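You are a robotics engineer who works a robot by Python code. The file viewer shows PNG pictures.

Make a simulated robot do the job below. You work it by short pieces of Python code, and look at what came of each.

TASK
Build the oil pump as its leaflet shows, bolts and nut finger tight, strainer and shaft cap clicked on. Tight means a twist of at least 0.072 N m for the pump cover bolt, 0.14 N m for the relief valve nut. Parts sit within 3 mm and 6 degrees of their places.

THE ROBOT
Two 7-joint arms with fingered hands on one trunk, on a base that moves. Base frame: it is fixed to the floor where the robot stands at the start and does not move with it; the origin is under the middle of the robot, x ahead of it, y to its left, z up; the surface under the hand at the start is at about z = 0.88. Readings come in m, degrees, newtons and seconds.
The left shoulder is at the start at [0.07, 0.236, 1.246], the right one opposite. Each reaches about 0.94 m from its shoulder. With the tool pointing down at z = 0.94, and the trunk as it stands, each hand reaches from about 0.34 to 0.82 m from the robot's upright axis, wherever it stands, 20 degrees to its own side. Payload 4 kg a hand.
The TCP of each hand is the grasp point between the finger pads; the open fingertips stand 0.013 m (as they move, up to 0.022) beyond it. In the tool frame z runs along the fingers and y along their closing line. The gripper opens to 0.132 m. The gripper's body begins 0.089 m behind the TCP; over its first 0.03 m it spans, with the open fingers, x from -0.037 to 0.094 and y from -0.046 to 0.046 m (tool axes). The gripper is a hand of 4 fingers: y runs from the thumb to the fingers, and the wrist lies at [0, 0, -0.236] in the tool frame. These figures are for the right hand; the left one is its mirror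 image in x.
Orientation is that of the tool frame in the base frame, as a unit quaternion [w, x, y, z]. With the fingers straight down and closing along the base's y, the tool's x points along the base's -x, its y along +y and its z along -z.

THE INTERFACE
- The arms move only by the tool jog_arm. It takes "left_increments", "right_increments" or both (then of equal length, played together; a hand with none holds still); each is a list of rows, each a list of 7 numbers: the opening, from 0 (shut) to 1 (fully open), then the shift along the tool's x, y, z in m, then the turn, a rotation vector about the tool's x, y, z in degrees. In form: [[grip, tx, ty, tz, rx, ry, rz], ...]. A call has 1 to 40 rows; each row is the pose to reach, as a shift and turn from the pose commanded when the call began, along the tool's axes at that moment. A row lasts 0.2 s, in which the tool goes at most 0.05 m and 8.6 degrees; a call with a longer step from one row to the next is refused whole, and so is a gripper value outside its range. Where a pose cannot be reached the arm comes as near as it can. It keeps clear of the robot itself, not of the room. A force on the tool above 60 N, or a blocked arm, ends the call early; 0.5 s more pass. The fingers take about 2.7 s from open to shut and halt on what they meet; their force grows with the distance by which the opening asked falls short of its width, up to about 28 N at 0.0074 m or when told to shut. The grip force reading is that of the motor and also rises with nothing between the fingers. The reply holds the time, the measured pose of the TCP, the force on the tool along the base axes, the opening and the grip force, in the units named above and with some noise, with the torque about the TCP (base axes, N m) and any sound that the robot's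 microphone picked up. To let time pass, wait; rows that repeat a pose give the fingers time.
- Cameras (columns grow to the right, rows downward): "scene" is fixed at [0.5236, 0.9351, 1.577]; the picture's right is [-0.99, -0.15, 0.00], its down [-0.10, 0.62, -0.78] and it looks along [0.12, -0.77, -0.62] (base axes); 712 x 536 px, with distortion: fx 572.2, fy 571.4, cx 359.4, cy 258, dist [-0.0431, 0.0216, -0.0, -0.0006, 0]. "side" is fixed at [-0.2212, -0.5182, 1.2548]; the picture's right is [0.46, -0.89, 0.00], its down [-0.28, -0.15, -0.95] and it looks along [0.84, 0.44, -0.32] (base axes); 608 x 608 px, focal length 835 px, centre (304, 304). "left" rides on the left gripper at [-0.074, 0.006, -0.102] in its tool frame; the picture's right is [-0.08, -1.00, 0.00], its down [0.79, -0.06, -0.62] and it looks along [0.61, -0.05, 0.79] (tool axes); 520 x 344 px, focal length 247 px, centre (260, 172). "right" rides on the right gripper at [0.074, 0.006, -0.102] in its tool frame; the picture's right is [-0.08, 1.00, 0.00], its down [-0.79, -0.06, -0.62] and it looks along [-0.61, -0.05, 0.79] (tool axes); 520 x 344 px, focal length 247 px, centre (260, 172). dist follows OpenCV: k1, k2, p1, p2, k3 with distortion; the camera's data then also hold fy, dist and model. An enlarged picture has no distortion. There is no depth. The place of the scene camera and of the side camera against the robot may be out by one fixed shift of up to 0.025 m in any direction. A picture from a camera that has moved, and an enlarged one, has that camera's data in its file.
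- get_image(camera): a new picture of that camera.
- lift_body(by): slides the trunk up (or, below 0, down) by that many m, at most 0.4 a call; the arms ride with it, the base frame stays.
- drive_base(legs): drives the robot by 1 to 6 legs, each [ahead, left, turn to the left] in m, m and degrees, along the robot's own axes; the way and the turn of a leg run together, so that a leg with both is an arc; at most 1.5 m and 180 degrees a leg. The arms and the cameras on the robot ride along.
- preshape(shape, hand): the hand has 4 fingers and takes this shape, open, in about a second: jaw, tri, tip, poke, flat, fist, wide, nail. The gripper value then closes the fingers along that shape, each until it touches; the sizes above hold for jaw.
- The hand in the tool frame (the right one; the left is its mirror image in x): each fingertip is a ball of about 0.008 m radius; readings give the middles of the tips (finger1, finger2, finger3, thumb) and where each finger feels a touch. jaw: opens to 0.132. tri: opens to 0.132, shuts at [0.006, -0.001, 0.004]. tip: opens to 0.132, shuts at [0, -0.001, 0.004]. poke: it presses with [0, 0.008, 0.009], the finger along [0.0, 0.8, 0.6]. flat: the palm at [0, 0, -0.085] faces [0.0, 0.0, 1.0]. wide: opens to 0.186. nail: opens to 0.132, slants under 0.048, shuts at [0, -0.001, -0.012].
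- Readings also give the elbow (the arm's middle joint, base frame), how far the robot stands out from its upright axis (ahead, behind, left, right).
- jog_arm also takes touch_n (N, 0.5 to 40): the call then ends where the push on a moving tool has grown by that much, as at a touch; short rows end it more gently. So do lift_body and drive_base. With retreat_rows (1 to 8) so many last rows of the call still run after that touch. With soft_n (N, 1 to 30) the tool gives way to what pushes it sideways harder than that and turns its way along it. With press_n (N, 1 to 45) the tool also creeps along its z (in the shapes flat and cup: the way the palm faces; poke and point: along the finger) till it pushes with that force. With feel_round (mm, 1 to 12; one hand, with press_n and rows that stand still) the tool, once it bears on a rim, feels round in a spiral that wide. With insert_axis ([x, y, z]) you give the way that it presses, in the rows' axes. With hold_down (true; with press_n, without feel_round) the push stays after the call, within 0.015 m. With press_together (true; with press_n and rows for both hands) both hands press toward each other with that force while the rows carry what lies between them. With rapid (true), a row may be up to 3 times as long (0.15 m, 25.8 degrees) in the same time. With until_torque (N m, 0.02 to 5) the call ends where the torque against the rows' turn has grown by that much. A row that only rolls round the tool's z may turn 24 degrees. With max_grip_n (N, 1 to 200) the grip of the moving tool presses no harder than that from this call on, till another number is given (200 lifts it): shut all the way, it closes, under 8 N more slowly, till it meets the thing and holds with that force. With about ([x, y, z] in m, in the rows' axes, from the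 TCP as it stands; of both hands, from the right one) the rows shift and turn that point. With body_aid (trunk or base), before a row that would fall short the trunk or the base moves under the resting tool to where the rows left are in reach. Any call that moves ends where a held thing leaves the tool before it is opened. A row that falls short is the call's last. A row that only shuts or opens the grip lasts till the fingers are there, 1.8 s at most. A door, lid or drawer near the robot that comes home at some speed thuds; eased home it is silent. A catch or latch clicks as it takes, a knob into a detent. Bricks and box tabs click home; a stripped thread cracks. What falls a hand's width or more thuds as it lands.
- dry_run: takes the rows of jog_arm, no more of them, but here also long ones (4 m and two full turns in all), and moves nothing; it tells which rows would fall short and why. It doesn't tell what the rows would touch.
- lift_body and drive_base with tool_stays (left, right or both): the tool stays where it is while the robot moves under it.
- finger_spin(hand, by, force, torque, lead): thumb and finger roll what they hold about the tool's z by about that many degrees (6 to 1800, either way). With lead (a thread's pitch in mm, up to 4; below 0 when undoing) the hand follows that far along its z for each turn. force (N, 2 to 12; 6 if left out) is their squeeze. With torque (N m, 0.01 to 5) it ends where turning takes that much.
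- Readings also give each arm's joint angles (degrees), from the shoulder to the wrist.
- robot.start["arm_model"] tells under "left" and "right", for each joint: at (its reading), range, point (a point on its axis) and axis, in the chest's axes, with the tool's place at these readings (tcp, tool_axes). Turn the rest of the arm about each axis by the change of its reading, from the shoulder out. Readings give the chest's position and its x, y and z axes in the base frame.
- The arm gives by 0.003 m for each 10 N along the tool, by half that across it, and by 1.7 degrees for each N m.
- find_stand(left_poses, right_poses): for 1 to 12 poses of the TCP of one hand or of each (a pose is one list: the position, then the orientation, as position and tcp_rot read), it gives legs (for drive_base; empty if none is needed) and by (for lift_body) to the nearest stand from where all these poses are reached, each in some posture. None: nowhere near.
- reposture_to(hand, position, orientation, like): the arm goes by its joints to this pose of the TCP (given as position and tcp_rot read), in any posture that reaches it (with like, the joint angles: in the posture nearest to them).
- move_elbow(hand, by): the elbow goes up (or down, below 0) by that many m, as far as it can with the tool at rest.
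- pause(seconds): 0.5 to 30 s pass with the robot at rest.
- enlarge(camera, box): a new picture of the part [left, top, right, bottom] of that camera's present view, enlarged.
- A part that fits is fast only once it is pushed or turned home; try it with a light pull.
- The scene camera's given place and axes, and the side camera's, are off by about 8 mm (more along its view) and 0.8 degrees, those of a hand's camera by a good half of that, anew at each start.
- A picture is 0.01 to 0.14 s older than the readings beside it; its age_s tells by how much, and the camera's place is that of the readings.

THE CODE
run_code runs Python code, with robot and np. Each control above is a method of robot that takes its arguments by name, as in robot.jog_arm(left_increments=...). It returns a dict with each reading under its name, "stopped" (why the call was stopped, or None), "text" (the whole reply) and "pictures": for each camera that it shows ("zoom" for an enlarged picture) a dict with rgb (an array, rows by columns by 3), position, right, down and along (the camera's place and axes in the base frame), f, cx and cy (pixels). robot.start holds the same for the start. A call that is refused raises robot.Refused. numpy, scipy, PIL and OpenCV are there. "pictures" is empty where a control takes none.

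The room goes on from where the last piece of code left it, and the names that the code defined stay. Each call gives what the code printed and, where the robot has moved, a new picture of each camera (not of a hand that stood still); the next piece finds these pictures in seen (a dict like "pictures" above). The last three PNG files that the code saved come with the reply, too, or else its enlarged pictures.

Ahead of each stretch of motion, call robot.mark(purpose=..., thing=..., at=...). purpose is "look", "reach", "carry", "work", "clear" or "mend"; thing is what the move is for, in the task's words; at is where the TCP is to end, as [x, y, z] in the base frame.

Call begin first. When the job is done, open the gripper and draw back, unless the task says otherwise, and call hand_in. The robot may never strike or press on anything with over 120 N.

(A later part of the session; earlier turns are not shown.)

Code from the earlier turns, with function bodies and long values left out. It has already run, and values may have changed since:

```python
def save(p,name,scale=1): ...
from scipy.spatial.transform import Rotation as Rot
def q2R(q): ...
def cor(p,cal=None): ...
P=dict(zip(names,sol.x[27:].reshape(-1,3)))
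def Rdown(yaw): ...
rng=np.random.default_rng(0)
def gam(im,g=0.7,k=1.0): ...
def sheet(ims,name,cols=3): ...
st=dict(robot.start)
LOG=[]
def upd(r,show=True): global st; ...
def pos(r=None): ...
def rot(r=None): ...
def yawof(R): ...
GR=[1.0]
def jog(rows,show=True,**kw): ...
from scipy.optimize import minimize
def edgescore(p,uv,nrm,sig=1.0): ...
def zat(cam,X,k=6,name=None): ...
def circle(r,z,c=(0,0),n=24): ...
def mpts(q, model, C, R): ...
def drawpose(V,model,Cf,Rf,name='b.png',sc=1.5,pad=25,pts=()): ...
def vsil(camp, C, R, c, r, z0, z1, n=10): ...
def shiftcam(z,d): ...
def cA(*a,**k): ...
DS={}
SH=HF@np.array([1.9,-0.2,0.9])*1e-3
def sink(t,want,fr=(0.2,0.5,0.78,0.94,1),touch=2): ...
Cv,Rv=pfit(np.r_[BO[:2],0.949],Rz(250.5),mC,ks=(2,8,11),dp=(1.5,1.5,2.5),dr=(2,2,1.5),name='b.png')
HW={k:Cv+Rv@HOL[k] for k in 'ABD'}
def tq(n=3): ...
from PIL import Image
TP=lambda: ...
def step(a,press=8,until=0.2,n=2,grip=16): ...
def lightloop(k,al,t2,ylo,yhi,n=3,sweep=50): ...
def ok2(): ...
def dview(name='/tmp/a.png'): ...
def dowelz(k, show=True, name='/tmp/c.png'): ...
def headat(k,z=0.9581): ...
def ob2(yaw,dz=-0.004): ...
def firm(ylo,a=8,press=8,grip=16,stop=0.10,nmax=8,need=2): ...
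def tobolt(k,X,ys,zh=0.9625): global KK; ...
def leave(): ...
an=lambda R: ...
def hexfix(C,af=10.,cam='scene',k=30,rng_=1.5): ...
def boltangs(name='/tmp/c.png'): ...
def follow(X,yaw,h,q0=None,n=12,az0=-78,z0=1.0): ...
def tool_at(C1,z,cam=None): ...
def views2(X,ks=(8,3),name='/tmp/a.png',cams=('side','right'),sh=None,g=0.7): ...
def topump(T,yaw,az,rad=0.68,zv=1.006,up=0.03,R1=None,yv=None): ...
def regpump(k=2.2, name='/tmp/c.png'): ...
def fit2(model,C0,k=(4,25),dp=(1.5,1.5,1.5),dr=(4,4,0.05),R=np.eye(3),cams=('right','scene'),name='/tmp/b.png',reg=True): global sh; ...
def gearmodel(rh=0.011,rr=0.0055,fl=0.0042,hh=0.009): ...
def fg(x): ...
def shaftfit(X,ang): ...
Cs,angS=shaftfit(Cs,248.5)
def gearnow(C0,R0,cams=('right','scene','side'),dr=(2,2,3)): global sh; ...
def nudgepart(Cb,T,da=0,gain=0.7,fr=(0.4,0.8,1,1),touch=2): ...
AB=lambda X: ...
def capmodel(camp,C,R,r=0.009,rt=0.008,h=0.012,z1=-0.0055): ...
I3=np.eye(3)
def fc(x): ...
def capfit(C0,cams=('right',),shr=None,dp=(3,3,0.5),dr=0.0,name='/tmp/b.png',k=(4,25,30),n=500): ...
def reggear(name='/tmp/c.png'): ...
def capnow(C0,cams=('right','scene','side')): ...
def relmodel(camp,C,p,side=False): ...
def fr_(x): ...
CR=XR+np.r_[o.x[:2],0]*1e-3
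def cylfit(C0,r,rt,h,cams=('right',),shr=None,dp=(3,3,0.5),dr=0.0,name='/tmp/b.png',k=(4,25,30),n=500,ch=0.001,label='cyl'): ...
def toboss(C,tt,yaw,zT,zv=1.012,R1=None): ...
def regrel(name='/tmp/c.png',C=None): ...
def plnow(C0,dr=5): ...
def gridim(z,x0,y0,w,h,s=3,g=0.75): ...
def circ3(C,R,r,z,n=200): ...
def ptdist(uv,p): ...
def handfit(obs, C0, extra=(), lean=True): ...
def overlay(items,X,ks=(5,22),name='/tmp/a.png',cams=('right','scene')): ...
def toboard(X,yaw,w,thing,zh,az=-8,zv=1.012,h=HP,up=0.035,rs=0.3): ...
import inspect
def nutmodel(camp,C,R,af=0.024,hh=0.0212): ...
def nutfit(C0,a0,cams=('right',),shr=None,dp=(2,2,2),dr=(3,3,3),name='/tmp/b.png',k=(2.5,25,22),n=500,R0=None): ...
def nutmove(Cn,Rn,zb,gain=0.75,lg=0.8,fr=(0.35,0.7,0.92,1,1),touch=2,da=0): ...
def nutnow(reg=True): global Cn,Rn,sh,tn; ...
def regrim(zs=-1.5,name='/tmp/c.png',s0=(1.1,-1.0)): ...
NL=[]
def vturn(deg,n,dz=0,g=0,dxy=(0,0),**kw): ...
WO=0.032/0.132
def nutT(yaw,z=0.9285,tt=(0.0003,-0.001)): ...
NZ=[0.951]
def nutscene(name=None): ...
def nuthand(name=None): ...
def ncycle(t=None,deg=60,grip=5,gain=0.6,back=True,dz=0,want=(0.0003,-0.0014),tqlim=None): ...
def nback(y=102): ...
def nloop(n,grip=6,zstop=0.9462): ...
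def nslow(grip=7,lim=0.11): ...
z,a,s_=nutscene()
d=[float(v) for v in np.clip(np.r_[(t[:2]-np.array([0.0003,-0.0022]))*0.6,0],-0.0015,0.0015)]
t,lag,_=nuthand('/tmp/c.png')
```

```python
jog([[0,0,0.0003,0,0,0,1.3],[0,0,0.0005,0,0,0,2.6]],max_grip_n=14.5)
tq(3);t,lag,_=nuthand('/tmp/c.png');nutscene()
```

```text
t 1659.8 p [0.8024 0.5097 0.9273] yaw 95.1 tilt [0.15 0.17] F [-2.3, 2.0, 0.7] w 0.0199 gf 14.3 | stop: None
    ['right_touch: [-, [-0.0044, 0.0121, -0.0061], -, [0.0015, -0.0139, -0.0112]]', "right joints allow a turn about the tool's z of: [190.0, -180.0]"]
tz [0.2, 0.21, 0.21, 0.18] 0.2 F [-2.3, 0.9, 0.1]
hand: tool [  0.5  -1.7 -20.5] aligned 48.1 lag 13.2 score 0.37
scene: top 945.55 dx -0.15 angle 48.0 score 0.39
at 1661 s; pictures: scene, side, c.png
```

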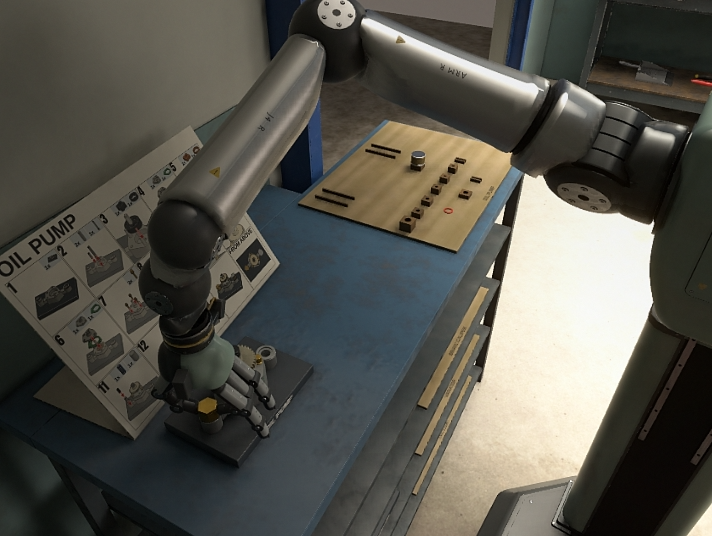

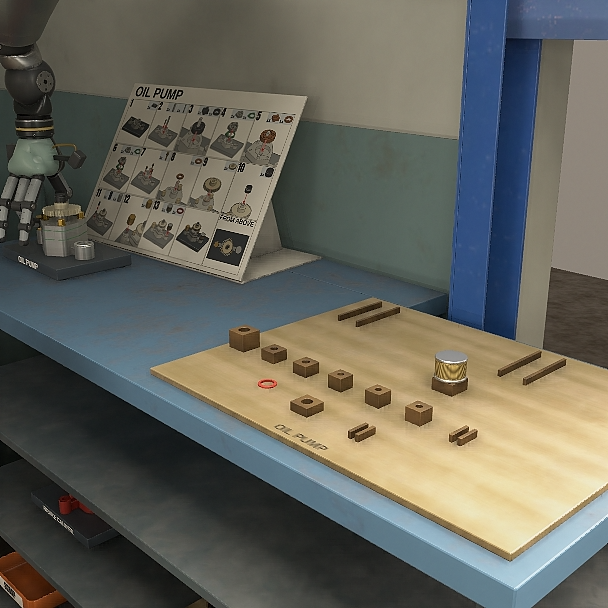

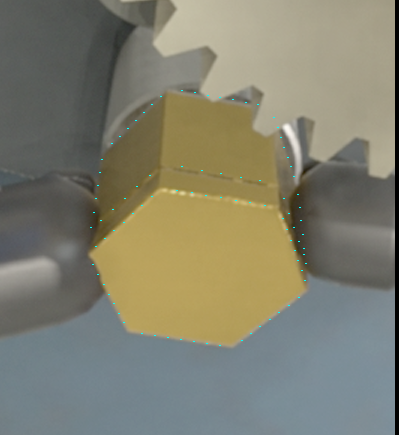

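```python
print(P['bStr'],Cv,yawof(Rv) if False else Rv)
a=zat('scene',np.r_[0.7653,0.3881,0.9246],14)['rgb'];b=zat('side',np.r_[0.7653,0.3881,0.9246],14)['rgb']
h=min(a.shape[0],b.shape[0]);Image.fromarray(np.hstack([gam(a[:h],0.7),gam(b[:h],0.7)])).save('/tmp/a.png')
```

```text
[0.7653 0.3881 0.9246] [0.784  0.4475 0.9486] [[-0.3379  0.9412  0.    ]
 [-0.9412 -0.3379 -0.    ]
 [-0.      0.      1.    ]]
at 1661 s; pictures: a.png
```

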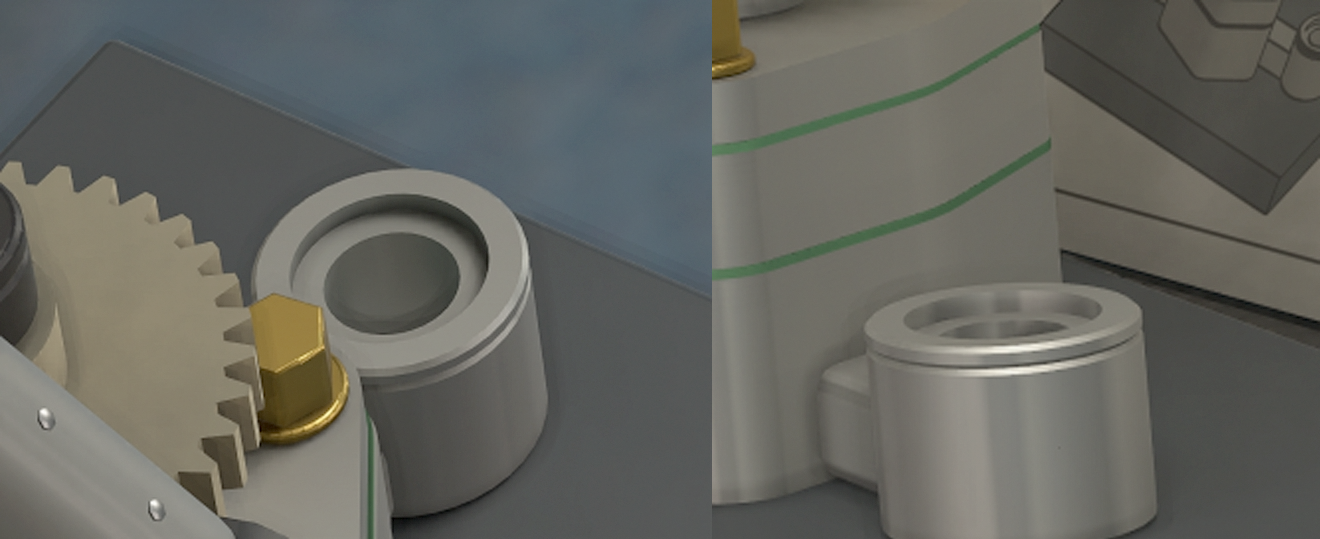

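```python
def strboss(C0,p0=(10.5,16.0,7.0,3.0),free=False,name='/tmp/b.png'):
    Vv={c:shiftcam(zat(c,C0,k),DS[c]) for c,k in (('scene',25),('side',22))};Q={c:cor(Vv[c]) for c in Vv}
    def M(c,C,p):
        rs,ro,rb,ds=np.array(p)*1e-3
        m=[cA(rs,0,(0,0),36),cA(ro-0.0007,0,(0,0),40)]+vsil(Q[c]['position'],C,I3,(0,0),ro,-0.018,-0.004,10)
        if c=='scene': m+=[cA(rb,-ds,(0,0),30),circle(rs,-ds,(0,0),36)+('far',)]
        return m
    def f(x,sig):
        C=C0+x[:3]*1e-3;p=np.array(p0)+(x[3:] if free else 0);return -sum(edgescore(Vv[c],*mpts(Q[c],M(c,C,p),C,I3),sig).mean() for c in Vv)
    n=7 if free else 3;g=np.arange(-6,6.1,0.75)
    c=min(([i,j,0]+[0]*(n-3) for i in g for j in g),key=lambda x:f(np.array(x),3.5));x=np.array(c,float)
    for sig in (2.5,1.3):
        o=minimize(f,x,args=(sig,),method='Nelder-Mead',options=dict(initial_simplex=x+np.vstack([np.zeros(n),0.35*np.eye(n)]),xatol=0.01,maxfev=1500));x=o.x
    C=C0+x[:3]*1e-3;p=np.array(p0)+(x[3:] if free else 0);ims=[]
    for c in Vv: drawpose({c:Vv[c]},M(c,C,p),C,I3,name,1.3,40);ims.append(np.array(Image.open(name)))
    sheet(ims,name,2);d=CR[:2]-C[:2];print(C.round(4),p.round(2),round(-o.fun,3),'axis az %.2f len %.1f'%(np.degrees(np.arctan2(d[1],d[0])),np.linalg.norm(d)*1e3));return C,p
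CB,PB=strboss(np.array([0.764,0.387,0.9246]),free=True)
d=CR[:2]-Cs[:2];print(np.degrees(np.arctan2(d[1],d[0])))
print(hexfix(np.r_[HW['B'][:2],0.958],rng_=4)[:2])
```

```text
[0.7621 0.387  0.9244] [10.79 15.08  7.37  2.42] 0.689 axis az 70.32 len 130.1
70.71745818478077
(np.float64(47.55748858523904), array([0.7594, 0.4262, 0.958 ]))
at 1661 s; pictures: b.png
```

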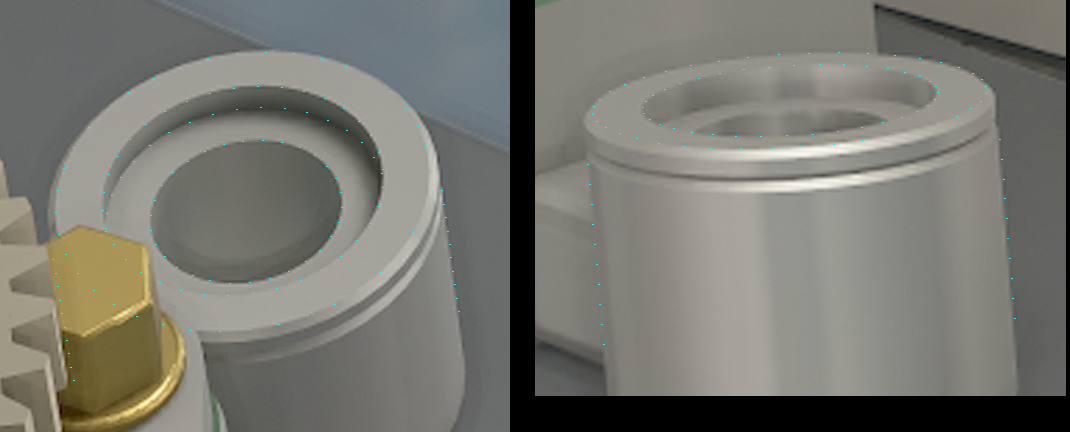

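```python
jog([[0,0,0.0002,0,0,0,2],[0,0,0.0003,0,0,0,4]],max_grip_n=16)
tq(3);t,lag,_=nuthand('/tmp/c.png');nutscene()
```

```text
t 1662.0 p [0.8025 0.5097 0.9274] yaw 91.1 tilt [0.24 0.41] F [-2.3, 1.1, -0.6] w 0.0197 gf 16.1 | stop: None
    ['right_touch: [-, [-0.0033, 0.0128, -0.0049], -, [0.0021, -0.0141, -0.0111]]', "right joints allow a turn about the tool's z of: [180.0, -190.0]"]
tz [0.23, 0.24, 0.26, 0.22] 0.237 F [-2.1, 2.6, 0.4]
hand: tool [  0.7  -1.5 -20.6] aligned 42.6 lag 11.4 score 0.36
scene: top 945.49 dx -0.11 angle 44.3 score 0.37
at 1663 s; pictures: scene, right, side, c.png
```

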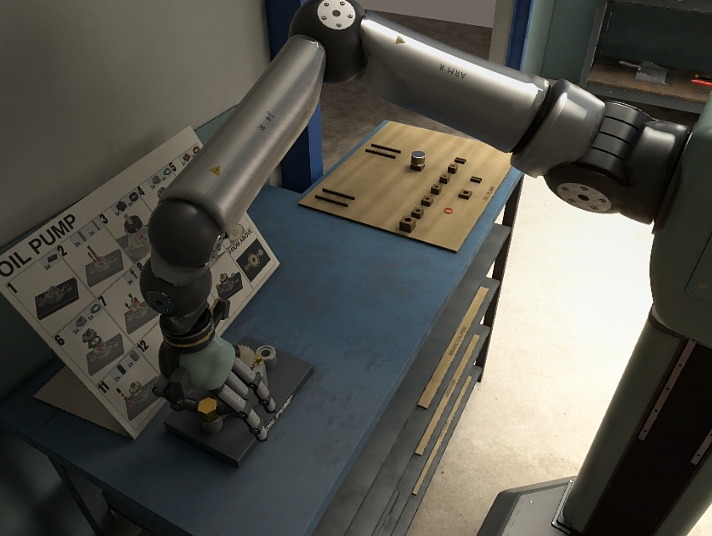

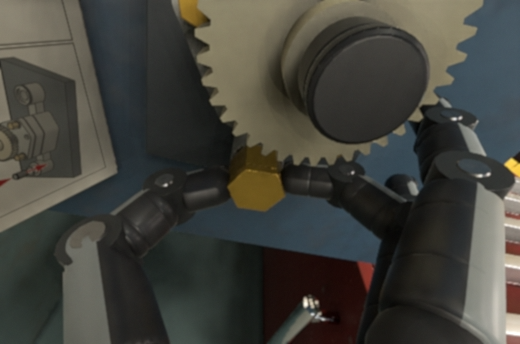

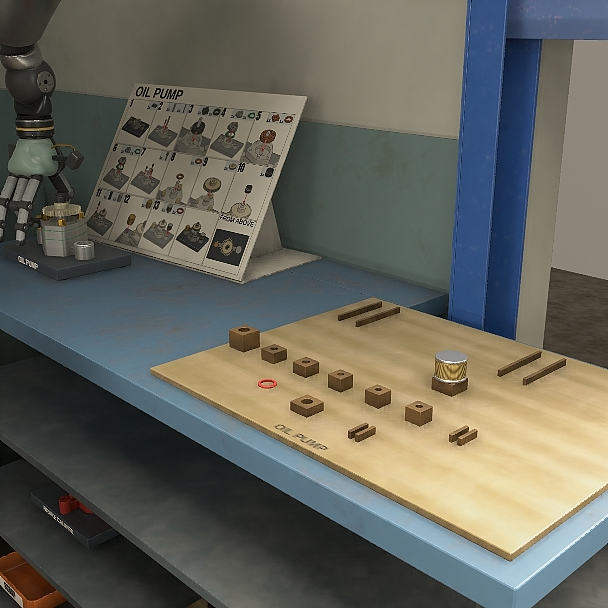

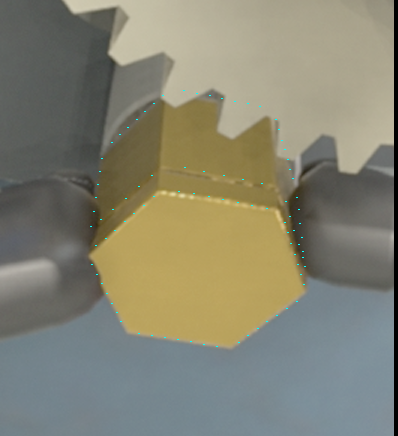

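```python
print((np.array(st['right_fingertips'])*1e3).round(1).tolist())
robot.mark(purpose='clear',thing='relief valve nut',at=[float(v) for v in pos()+[0,0,0.03]])
jog([[WO,0,0,0,0,0,0]]+[[WO,0,0,-z,0,0,0] for z in (0.005,0.014,0.024,0.032)])
print((np.array(st['right_fingertips'])*1e3).round(1).tolist(),st['right_ft_torque'])
z,NANG,_=nutscene('/tmp/b.png')
OR=np.array([0.498,-0.095,0.891])
a=zat('scene',OR+[0.02,-0.01,0],12)['rgb'];b=zat('side',OR+[0.02,-0.01,0],8)['rgb']
h=min(a.shape[0],b.shape[0]);Image.fromarray(np.hstack([a[:h],b[:h]])).save('/tmp/a.png')
```

```text
[[23.1, 78.2, 3.4], [0.7, 17.4, -10.8], [-23.1, 77.5, 2.7], [0.2, -20.9, -13.2]]
t 1665.7 p [0.8024 0.5095 0.9572] yaw 90.6 tilt [0.24 0.57] F [0.6, 0.1, -0.5] w 0.0325 gf 0.0 | stop: None
    ["right joints allow a turn about the tool's z of: [180.0, -190.0]"]
[[22.5, 102.8, -12.9], [-1.0, 24.5, -11.0], [-23.0, 100.8, -10.4], [0.2, -25.2, -11.8]] [0.0, 0.0, -0.02]
scene: top 945.47 dx -0.16 angle 44.9 score 0.39
at 1666 s; pictures: scene, right, side, b.png, a.png
```

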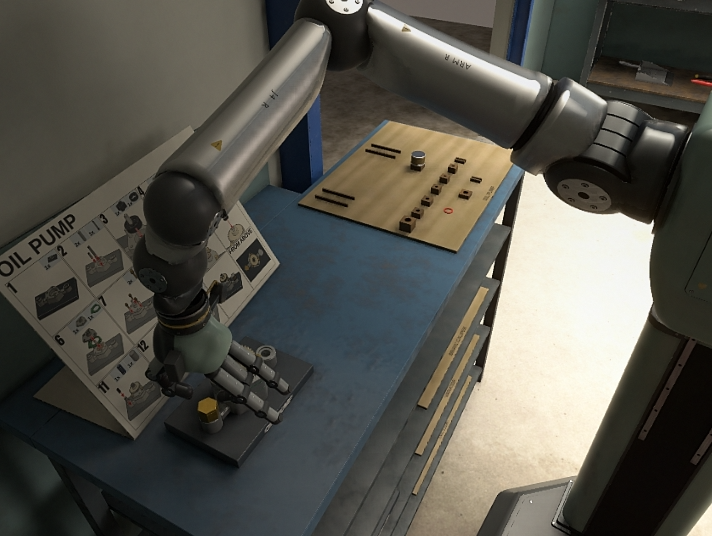

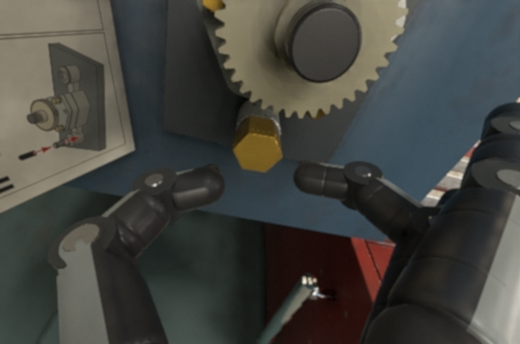

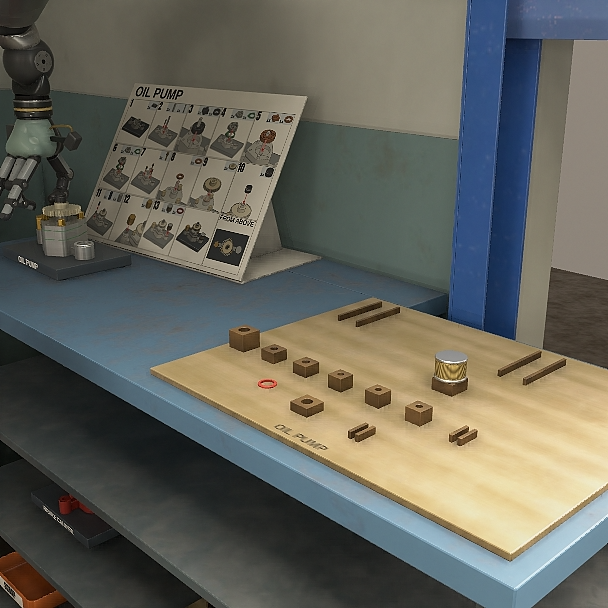

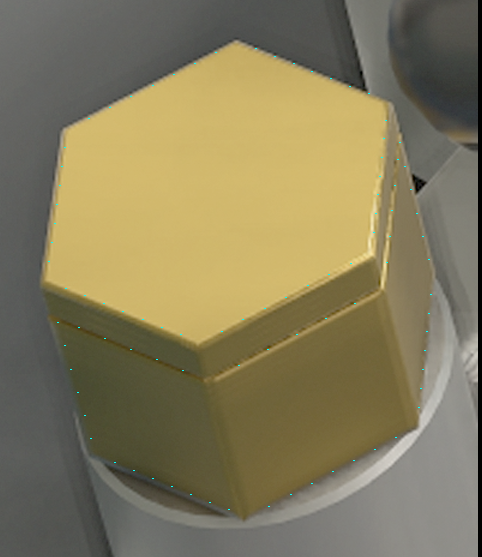

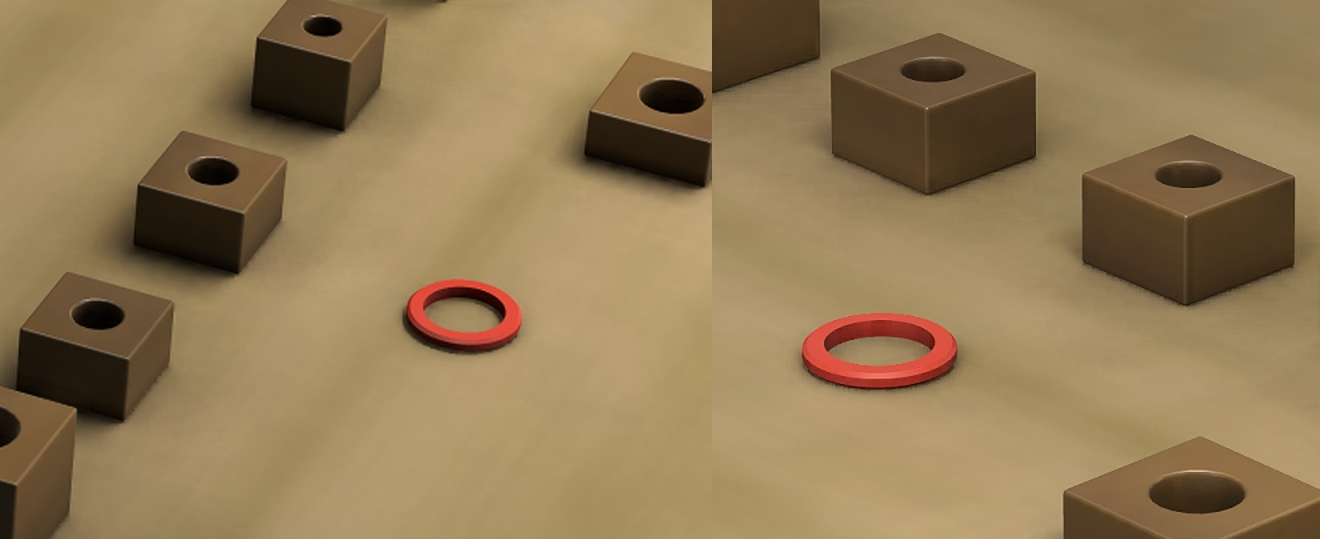

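```python
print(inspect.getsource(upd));print(type(LOG),len(LOG));print(LOG[-1] if not isinstance(LOG[-1],dict) else list(LOG[-1].keys())[:30])
def ringmodel(camp,C,R,p):
    ro,ri,h=np.array(p)*1e-3
    return [cA(ri,0,(0,0),32),circle(ri,-h,(0,0),32)+('far',),circle(ro,-0.0008,(0,0),40)+('far',),circle(ro-0.0003,-h+0.0004,(0,0),40)+('near',)]
Vv={c:shiftcam(zat(c,OR,k),DS[c]) for c,k in (('scene',30),('side',20))};Q={c:cor(Vv[c]) for c in Vv}
def f_(x,sig):
    C=OR+x[:3]*1e-3;return -sum(edgescore(Vv[c],*mpts(Q[c],ringmodel(None,C,I3,np.array([10,7.2,2.5])+x[3:]),C,I3),sig).mean() for c in Vv)
g=np.arange(-4,4.1,0.5);x=np.array(min(([i,j,k,0,0,0] for i in g for j in g for k in(-1,0,1)),key=lambda x:f_(np.array(x),3.5)),float)
for sig in (2.5,1.3): x=minimize(f_,x,args=(sig,),method='Nelder-Mead',options=dict(initial_simplex=x+np.vstack([np.zeros(6),0.3*np.eye(6)]),maxfev=1500)).x
CO=OR+x[:3]*1e-3;PO=np.array([10,7.2,2.5])+x[3:];print(CO,PO)
drawpose(Vv,ringmodel(None,CO,I3,PO),CO,I3,'/tmp/b.png',1.5,40)
```

```text
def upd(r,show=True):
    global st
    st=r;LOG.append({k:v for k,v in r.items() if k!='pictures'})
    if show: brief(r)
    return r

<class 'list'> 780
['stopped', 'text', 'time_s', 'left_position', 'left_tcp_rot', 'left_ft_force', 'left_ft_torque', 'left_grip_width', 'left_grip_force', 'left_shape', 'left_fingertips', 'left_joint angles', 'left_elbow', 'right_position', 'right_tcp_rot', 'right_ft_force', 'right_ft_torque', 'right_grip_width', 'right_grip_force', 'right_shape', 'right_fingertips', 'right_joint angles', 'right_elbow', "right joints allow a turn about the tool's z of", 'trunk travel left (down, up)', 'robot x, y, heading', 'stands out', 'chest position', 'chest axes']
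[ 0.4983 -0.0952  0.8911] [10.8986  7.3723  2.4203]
at 1666 s; pictures: b.png
```

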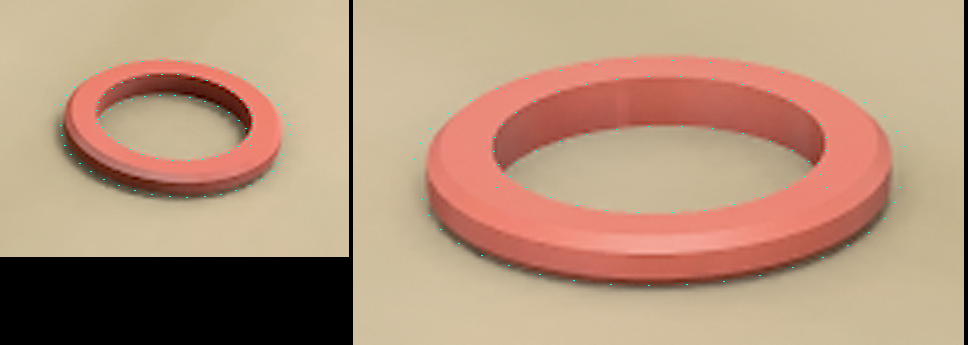

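```python
last=None
for r in LOG:
    if r.get('right_shape','').startswith('nail') and r['time_s']>1150 and r['right_position'][1]<0.1 and r['right_position'][2]<0.935:
        tp=(np.array(r['right_fingertips'])*1e3).round(0)
        print(round(r['time_s'],1),np.round(r['right_position'],4),'yaw',round(yawof(q2R(r['right_tcp_rot']))),'w',r['right_grip_width'],'gf',r['right_grip_force'],tp[:,1:].tolist(),r['right_ft_force'])
# block corners from the side and scene pictures
for c in [(0.545,-0.117),(0.563,-0.067),(0.528,-0.167)]:
    d=np.array(c)-CO[:2];print(c,round(np.linalg.norm(d)*1e3,1),round(np.degrees(np.arctan2(d[1],d[0])),1))
```

```text
1392.7 [ 0.3583 -0.3873  0.9042] yaw 50 w 0.0256 gf 0.1 [[103.0, -12.0], [21.0, -11.0], [103.0, -14.0], [-23.0, -13.0]] [0.9, 1.0, -0.8]
1393.2 [ 0.3584 -0.3871  0.9047] yaw 50 w 0.0256 gf 0.1 [[103.0, -12.0], [21.0, -11.0], [103.0, -14.0], [-23.0, -13.0]] [-0.4, -0.2, -0.4]
1395.3 [ 0.3584 -0.3856  0.8843] yaw 50 w 0.0262 gf 0.2 [[103.0, -12.0], [21.0, -11.0], [103.0, -14.0], [-24.0, -12.0]] [0.1, 1.4, 3.2]
1396.2 [ 0.3584 -0.3857  0.8848] yaw 50 w 0.0151 gf 3.9 [[103.0, -12.0], [15.0, -10.0], [103.0, -14.0], [-18.0, -11.0]] [-0.3, 0.1, 1.3]
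1397.4 [ 0.3571 -0.3852  0.909 ] yaw 50 w 0.0141 gf 4.1 [[89.0, -1.0], [14.0, -12.0], [88.0, -2.0], [-18.0, -12.0]] [-1.0, 0.3, -0.1]
1419.0 [ 0.6042 -0.1707  0.9102] yaw -35 w 0.0246 gf 0.0 [[103.0, -12.0], [21.0, -12.0], [101.0, -10.0], [-22.0, -13.0]] [-0.2, 1.2, 0.6]
1419.5 [ 0.6042 -0.1707  0.9104] yaw -35 w 0.0246 gf 0.1 [[103.0, -12.0], [21.0, -12.0], [101.0, -10.0], [-22.0, -13.0]] [-0.4, 0.4, 0.0]
1420.5 [ 0.6053 -0.1691  0.906 ] yaw -35 w 0.0284 gf 0.1 [[103.0, -12.0], [23.0, -11.0], [101.0, -10.0], [-24.0, -12.0]] [0.0, -0.1, -0.5]
1422.5 [ 0.6061 -0.1714  0.894 ] yaw -35 w 0.0288 gf 0.2 [[103.0, -12.0], [23.0, -11.0], [101.0, -10.0], [-24.0, -12.0]] [-0.2, -0.5, 1.2]
1424.0 [ 0.6053 -0.171   0.8933] yaw -35 w 0.0185 gf 6.3 [[90.0, -3.0], [16.0, -12.0], [90.0, -3.0], [-19.0, -13.0]] [0.0, -0.6, 1.7]
1425.5 [ 0.6057 -0.1716  0.9182] yaw -35 w 0.0174 gf 6.4 [[77.0, 2.0], [16.0, -11.0], [80.0, 3.0], [-18.0, -13.0]] [-0.3, 0.2, -1.3]
1444.3 [ 0.7579 -0.1086  0.9034] yaw 71 w 0.0235 gf 0.1 [[101.0, -11.0], [21.0, -12.0], [99.0, -10.0], [-22.0, -12.0]] [-1.2, -0.9, -0.4]
1444.8 [ 0.7577 -0.1086  0.9033] yaw 71 w 0.0235 gf 0.0 [[101.0, -11.0], [21.0, -12.0], [99.0, -10.0], [-22.0, -12.0]] [-0.1, 0.4, 0.5]
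1446.5 [ 0.7593 -0.109   0.886 ] yaw 71 w 0.0235 gf 0.0 [[101.0, -11.0], [21.0, -12.0], [99.0, -10.0], [-22.0, -12.0]] [0.1, 0.1, 0.0]
1448.0 [ 0.7557 -0.1081  0.888 ] yaw 71 w 0.0142 gf 4.5 [[93.0, -4.0], [14.0, -11.0], [92.0, -4.0], [-17.0, -13.0]] [-1.7, 0.7, 5.3]
1449.5 [ 0.7571 -0.1106  0.9143] yaw 71 w 0.0136 gf 4.8 [[88.0, -1.0], [14.0, -11.0], [92.0, -2.0], [-17.0, -13.0]] [0.1, 0.5, -0.1]
1472.5 [ 0.5582 -0.4521  0.9105] yaw 30 w 0.0188 gf 0.1 [[102.0, -12.0], [18.0, -11.0], [101.0, -10.0], [-20.0, -13.0]] [-0.4, -0.1, 0.0]
1473.0 [ 0.5582 -0.452   0.9107] yaw 30 w 0.0188 gf 0.1 [[102.0, -12.0], [18.0, -11.0], [101.0, -10.0], [-20.0, -13.0]] [-0.5, 0.7, 0.5]
1474.3 [ 0.5578 -0.4485  0.8903] yaw 30 w 0.0188 gf 0.0 [[102.0, -12.0], [18.0, -11.0], [101.0, -10.0], [-20.0, -13.0]] [-0.6, -0.8, 0.0]
1475.8 [ 0.5562 -0.4485  0.8908] yaw 30 w 0.008 gf 4.4 [[92.0, -4.0], [11.0, -11.0], [93.0, -4.0], [-14.0, -13.0]] [-0.8, 0.6, 1.5]
1477.3 [ 0.5601 -0.449   0.9167] yaw 30 w 0.008 gf 4.2 [[89.0, -2.0], [11.0, -11.0], [86.0, -0.0], [-14.0, -13.0]] [1.0, 0.1, 1.2]
1497.1 [ 0.4625 -0.1574  0.9175] yaw 50 w 0.0186 gf 0.1 [[102.0, -12.0], [16.0, -11.0], [102.0, -12.0], [-19.0, -12.0]] [0.6, -0.2, 0.0]
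1497.6 [ 0.4625 -0.1578  0.9175] yaw 50 w 0.0186 gf 0.0 [[102.0, -12.0], [16.0, -11.0], [102.0, -12.0], [-19.0, -12.0]] [0.1, -0.2, 0.5]
1498.9 [ 0.4615 -0.1599  0.8991] yaw 50 w 0.0186 gf 0.0 [[102.0, -12.0], [16.0, -11.0], [102.0, -12.0], [-19.0, -12.0]] [0.9, -1.0, 0.0]
1500.2 [ 0.4614 -0.1601  0.8992] yaw 50 w 0.0074 gf 3.7 [[96.0, -8.0], [10.0, -11.0], [97.0, -8.0], [-14.0, -13.0]] [-0.2, 0.5, 0.4]
1502.0 [ 0.4603 -0.1605  0.9239] yaw 50 w 0.0066 gf 3.6 [[88.0, -2.0], [10.0, -11.0], [89.0, -2.0], [-14.0, -13.0]] [0.3, 0.9, 0.1]
1523.0 [ 0.4492 -0.093   0.9181] yaw 82 w 0.0309 gf 0.0 [[102.0, -12.0], [24.0, -11.0], [104.0, -12.0], [-25.0, -13.0]] [-0.3, 0.3, 0.7]
1524.6 [ 0.4526 -0.0929  0.8913] yaw 82 w 0.0309 gf 0.1 [[102.0, -12.0], [24.0, -11.0], [104.0, -12.0], [-25.0, -13.0]] [0.2, -0.8, -0.3]
1526.5 [ 0.4519 -0.0928  0.8889] yaw 82 w 0.0206 gf 4.7 [[92.0, -3.0], [17.0, -11.0], [91.0, -3.0], [-21.0, -13.0]] [-0.7, -0.4, 0.4]
1528.2 [ 0.4512 -0.095   0.931 ] yaw 82 w 0.0203 gf 4.8 [[83.0, 2.0], [17.0, -11.0], [82.0, 2.0], [-21.0, -13.0]] [-0.5, 0.2, -0.3]
(0.545, -0.117) 51.5 -25.0
(0.563, -0.067) 70.6 23.6
(0.528, -0.167) 77.7 -67.5
at 1666 s; pictures: none, as the robot has not moved
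```

```python
yw=99
X=CO-SH-Rdown(yw)@np.array([0,-0.0013,0])
toboard(X,yw,0.021,'O-ring',0.9035,h=20)
print(TP())
def ringfit(C0,cams=('right',),shr=None,dp=(3,3,0.3),dr=0.0,name='/tmp/b.png',k=(4,30,20),n=500,ro=0.0103):
    Vv={}
    for c in cams: Vv[c]=shiftcam(zat('right',C0-shr,k[0]),shr) if c=='right' else shiftcam(zat(c,C0,k[1] if c=='scene' else k[2]),DS[c])
    Q={c:cor(Vv[c]) for c in Vv};s=np.r_[dp,dr,dr].astype(float)
    M=[cA(0.00735,0,(0,0),32),circle(0.00735,-0.0024,(0,0),32)+('far',),circle(ro,-0.0007,(0,0),40)+('far',),circle(ro-0.0002,-0.002,(0,0),40)+('near',)]
    Vr={}
    for c in Vv:
        z=dict(Vv[c]);im=z['rgb'].astype('f4');red=np.clip((im[...,0]-im[...,1])/(im[...,0]+20)*400,0,255);z['rgb']=np.ascontiguousarray(np.dstack([red,red,im[...,0]*0.6]).astype('u1'))
        for kk in [kk for kk in z if kk not in ('rgb','position','right','down','along','f','cx','cy','cam','st','fy','dist','model')]: z.pop(kk)
        Vr[c]=z
    def pose(x): x=x*s;return C0+x[:3]*1e-3,Rot.from_rotvec(np.radians([x[3],x[4],0])).as_matrix()
    def f(x,sig): C,R=pose(x);return -sum(edgescore(Vr[c],*mpts(Q[c],M,C,R),sig).mean() for c in Vv)*(1-0.01*x[2]**2)
    cs=sorted(rng.uniform(-1,1,(n,5)),key=lambda x:f(x,2.5))[:3]
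    o=min((minimize(f,c,args=(1.3,),method='Nelder-Mead',options=dict(initial_simplex=c+np.vstack([np.zeros(5),0.12*np.eye(5)]),xatol=0.01)) for c in cs),key=lambda o:o.fun)
    C,R=pose(o.x);ims=[]
    for c in Vv: drawpose({c:Vv[c]},M,C,R,name,1.8,50);ims.append(np.array(Image.open(name)))
    sheet(ims,name,len(ims))
    t=rot().T@(C-shr-pos());print('ring',C.round(4),'in tool',(t*1e3).round(2),'lean',np.degrees(R[:2,2]).round(1),round(-o.fun,2));return C,R,t
C1,R1_,t=ringfit(CO,shr=SH)
views2(CO,ks=(6,2))
```

```text
t 1668.8 p [0.7434 0.2448 1.0153] yaw 144.3 tilt [-0.07 -0.22] F [-0.1, 0.3, 0.6] w 0.0213 gf 0.2 | stop: None
    ["right joints allow a turn about the tool's z of: [250.0, -100.0]"]
t 1671.3 p [ 0.4875 -0.1863  1.0162] yaw 99.4 tilt [-0.15 -0.17] F [-0.4, -0.4, 0.9] w 0.0213 gf 0.1 | stop: None
t 1673.2 p [ 0.4965 -0.093   0.9036] yaw 98.8 tilt [ 0.09 -0.07] F [0.9, 0.2, 0.1] w 0.0214 gf 0.1 | stop: None
    ["right joints allow a turn about the tool's z of: [240.0, -110.0]"]
[[0.2, 17.9, -10.6], [0.5, -20.3, -12.3]]
ring [ 0.5005 -0.0959  0.8912] in tool [ 1.88 -2.41 11.5 ] lean [-0.  0.] 0.56
at 1673 s; pictures: scene, right, left, side, b.png, a.png
```

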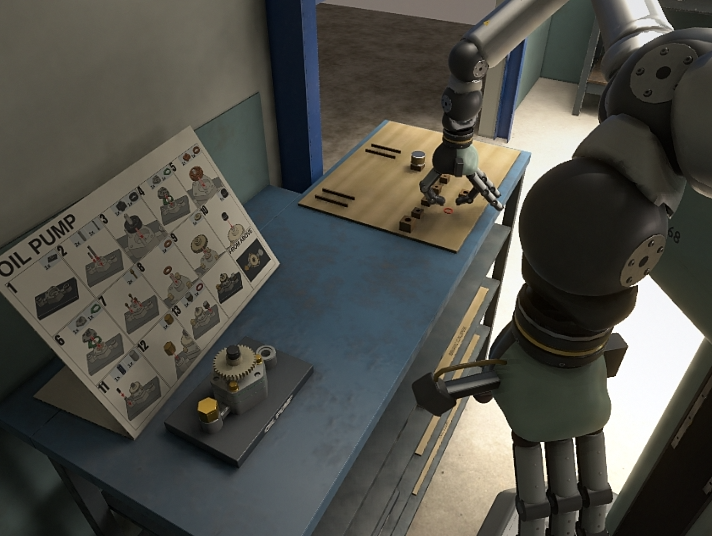

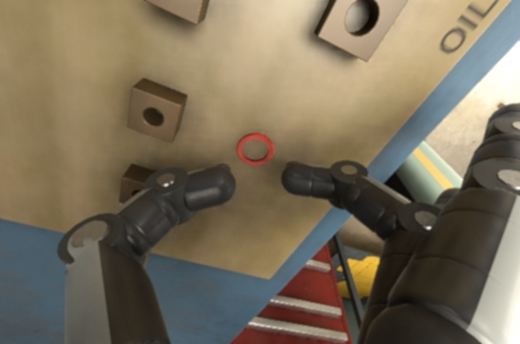

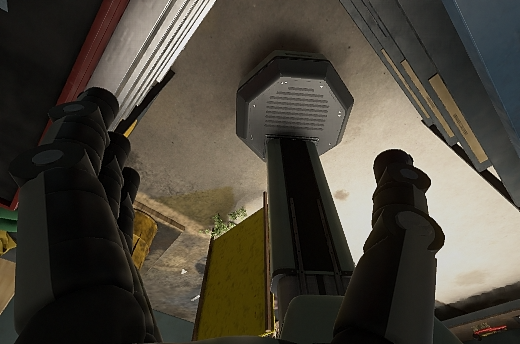

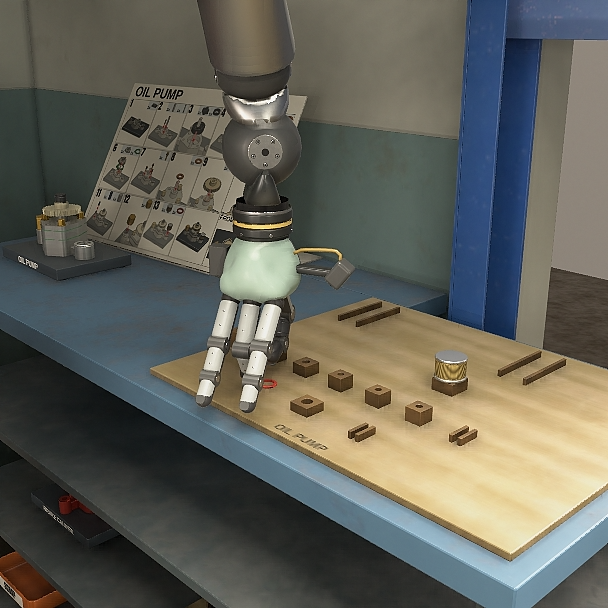

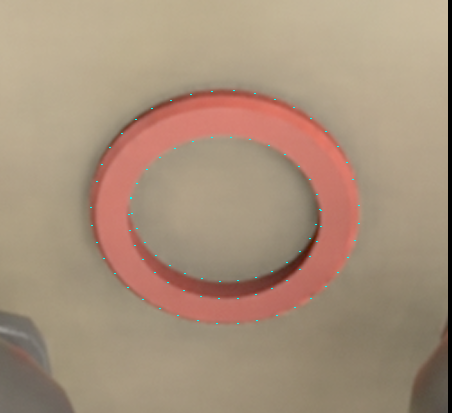

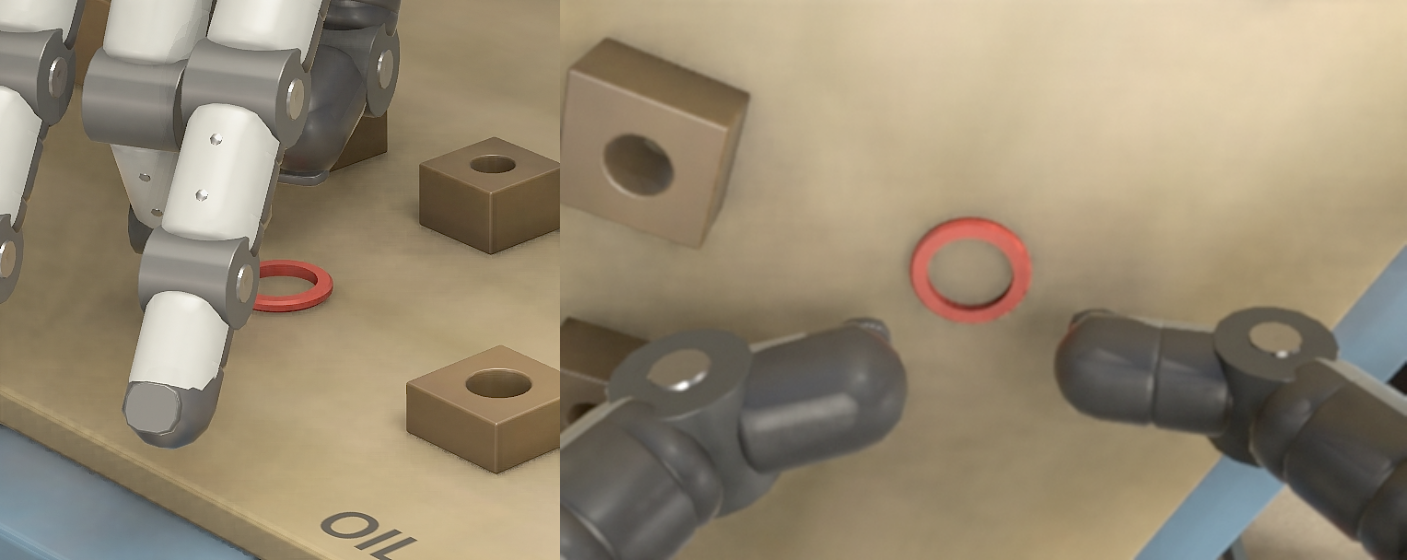

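```python
Cr=pos()+rot()@t
robot.mark(purpose='reach',thing='O-ring',at=[float(Cr[0]),float(Cr[1]),0.885])
sink(t,(0.2,-1.3,-2.5),fr=(0.25,0.55,0.82,0.96,1),touch=2.5)
C1,R1_,t=ringfit(Cr+SH,shr=SH)
views2(CO,ks=(6,2))
```

```text
t 1674.5 p [ 0.4998 -0.097   0.8884] yaw 98.8 tilt [ 0.09 -0.07] F [-0.2, -0.3, 0.4] w 0.0214 gf 0.1 | stop: None
    ["right joints allow a turn about the tool's z of: [240.0, -110.0]"]
ring [ 0.5009 -0.0966  0.8912] in tool [-1.8  -0.08 -3.74] lean [0. 0.] 0.57
at 1674 s; pictures: scene, right, side, b.png, a.png
```

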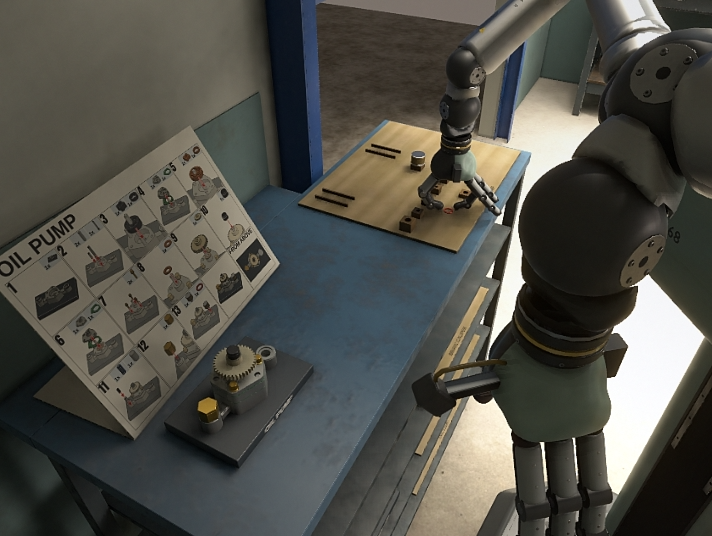

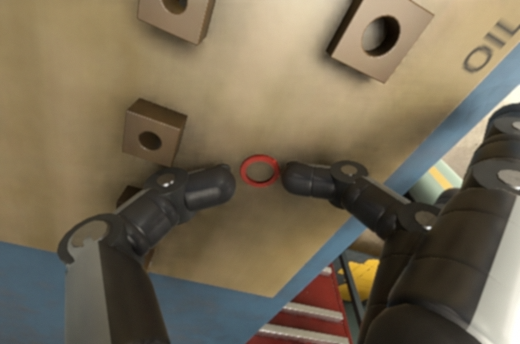

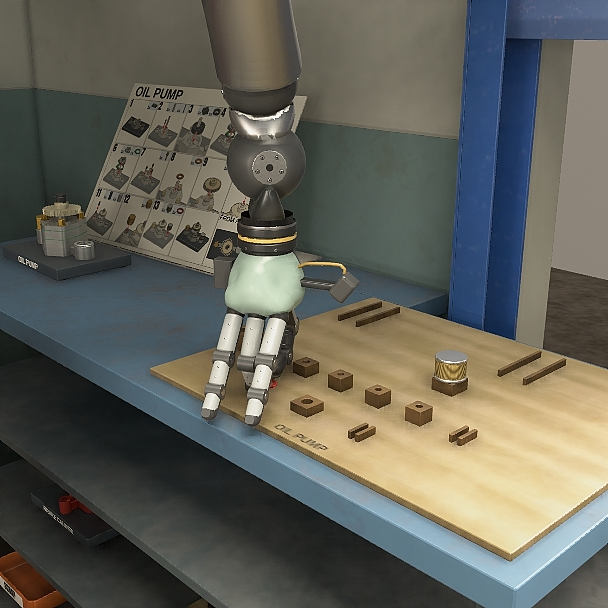

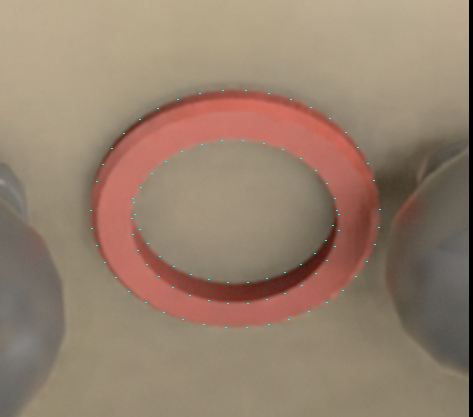

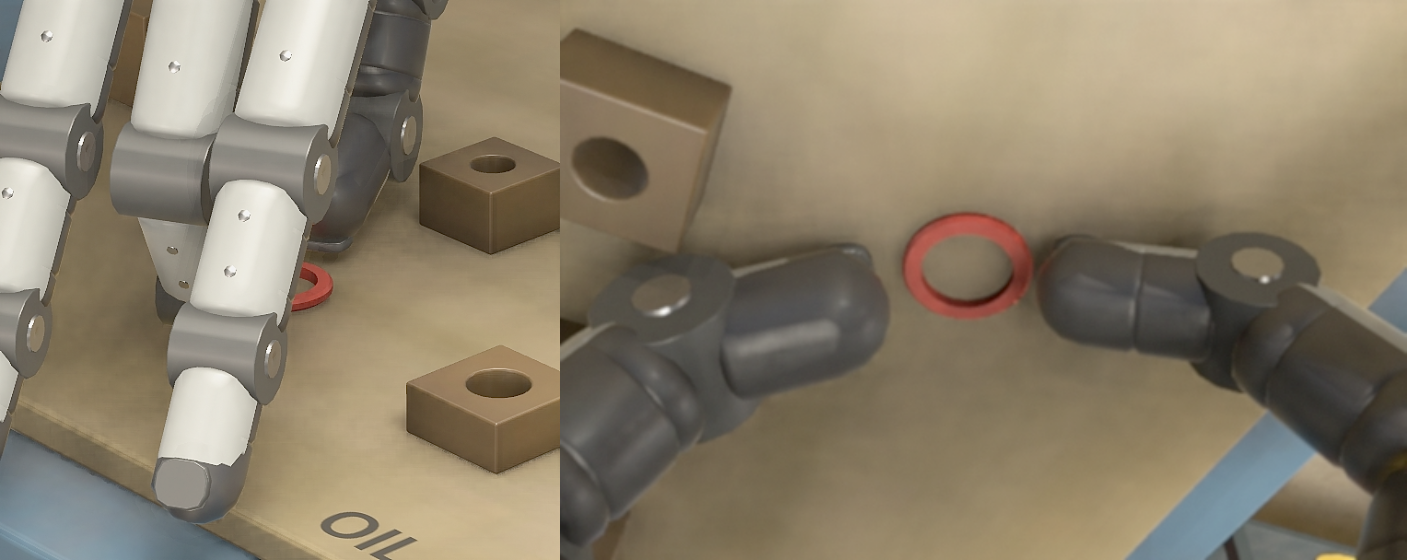

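```python
Cr=pos()+rot()@t
jog([[GR[0],-0.0011,0.0005,z,0,0,0] for z in (0.0005,0.0015,0.0025,0.0035,0.0045,0.0055)],touch_n=2.5)
C1,R1_,t=ringfit(Cr+SH,shr=SH);print(tool_at(C1-SH,pos()[2]+0.0057)[0]*1e3)
views2(CO,ks=(6,2))
```

```text
t 1676.4 p [ 0.4976 -0.0944  0.8853] yaw 98.8 tilt [ 0.09 -0.07] F [-0.1, -0.4, 1.6] w 0.0214 gf 0.0 | stop: stopped in row 6 (right hand): the force on the tool changed by as much as was asked; the commanded pose now lies on the row's line, as far along as the tool got
    ['right_touch: [-, [0.0001, 0.0161, -0.0023], -, -]', "right joints allow a turn about the tool's z of: [240.0, -110.0]", "stopped in row 6 (right hand): the force on the tool changed by as much as was asked; the commanded pose now lies on the row's line, as far along as the tool got"]
ring [ 0.4998 -0.0961  0.8913] in tool [ 0.49 -0.82 -6.88] lean [-0.  0.] 0.57
[-0.4411 -0.9008 -5.6995]
at 1676 s; pictures: scene, right, side, b.png, a.png
```

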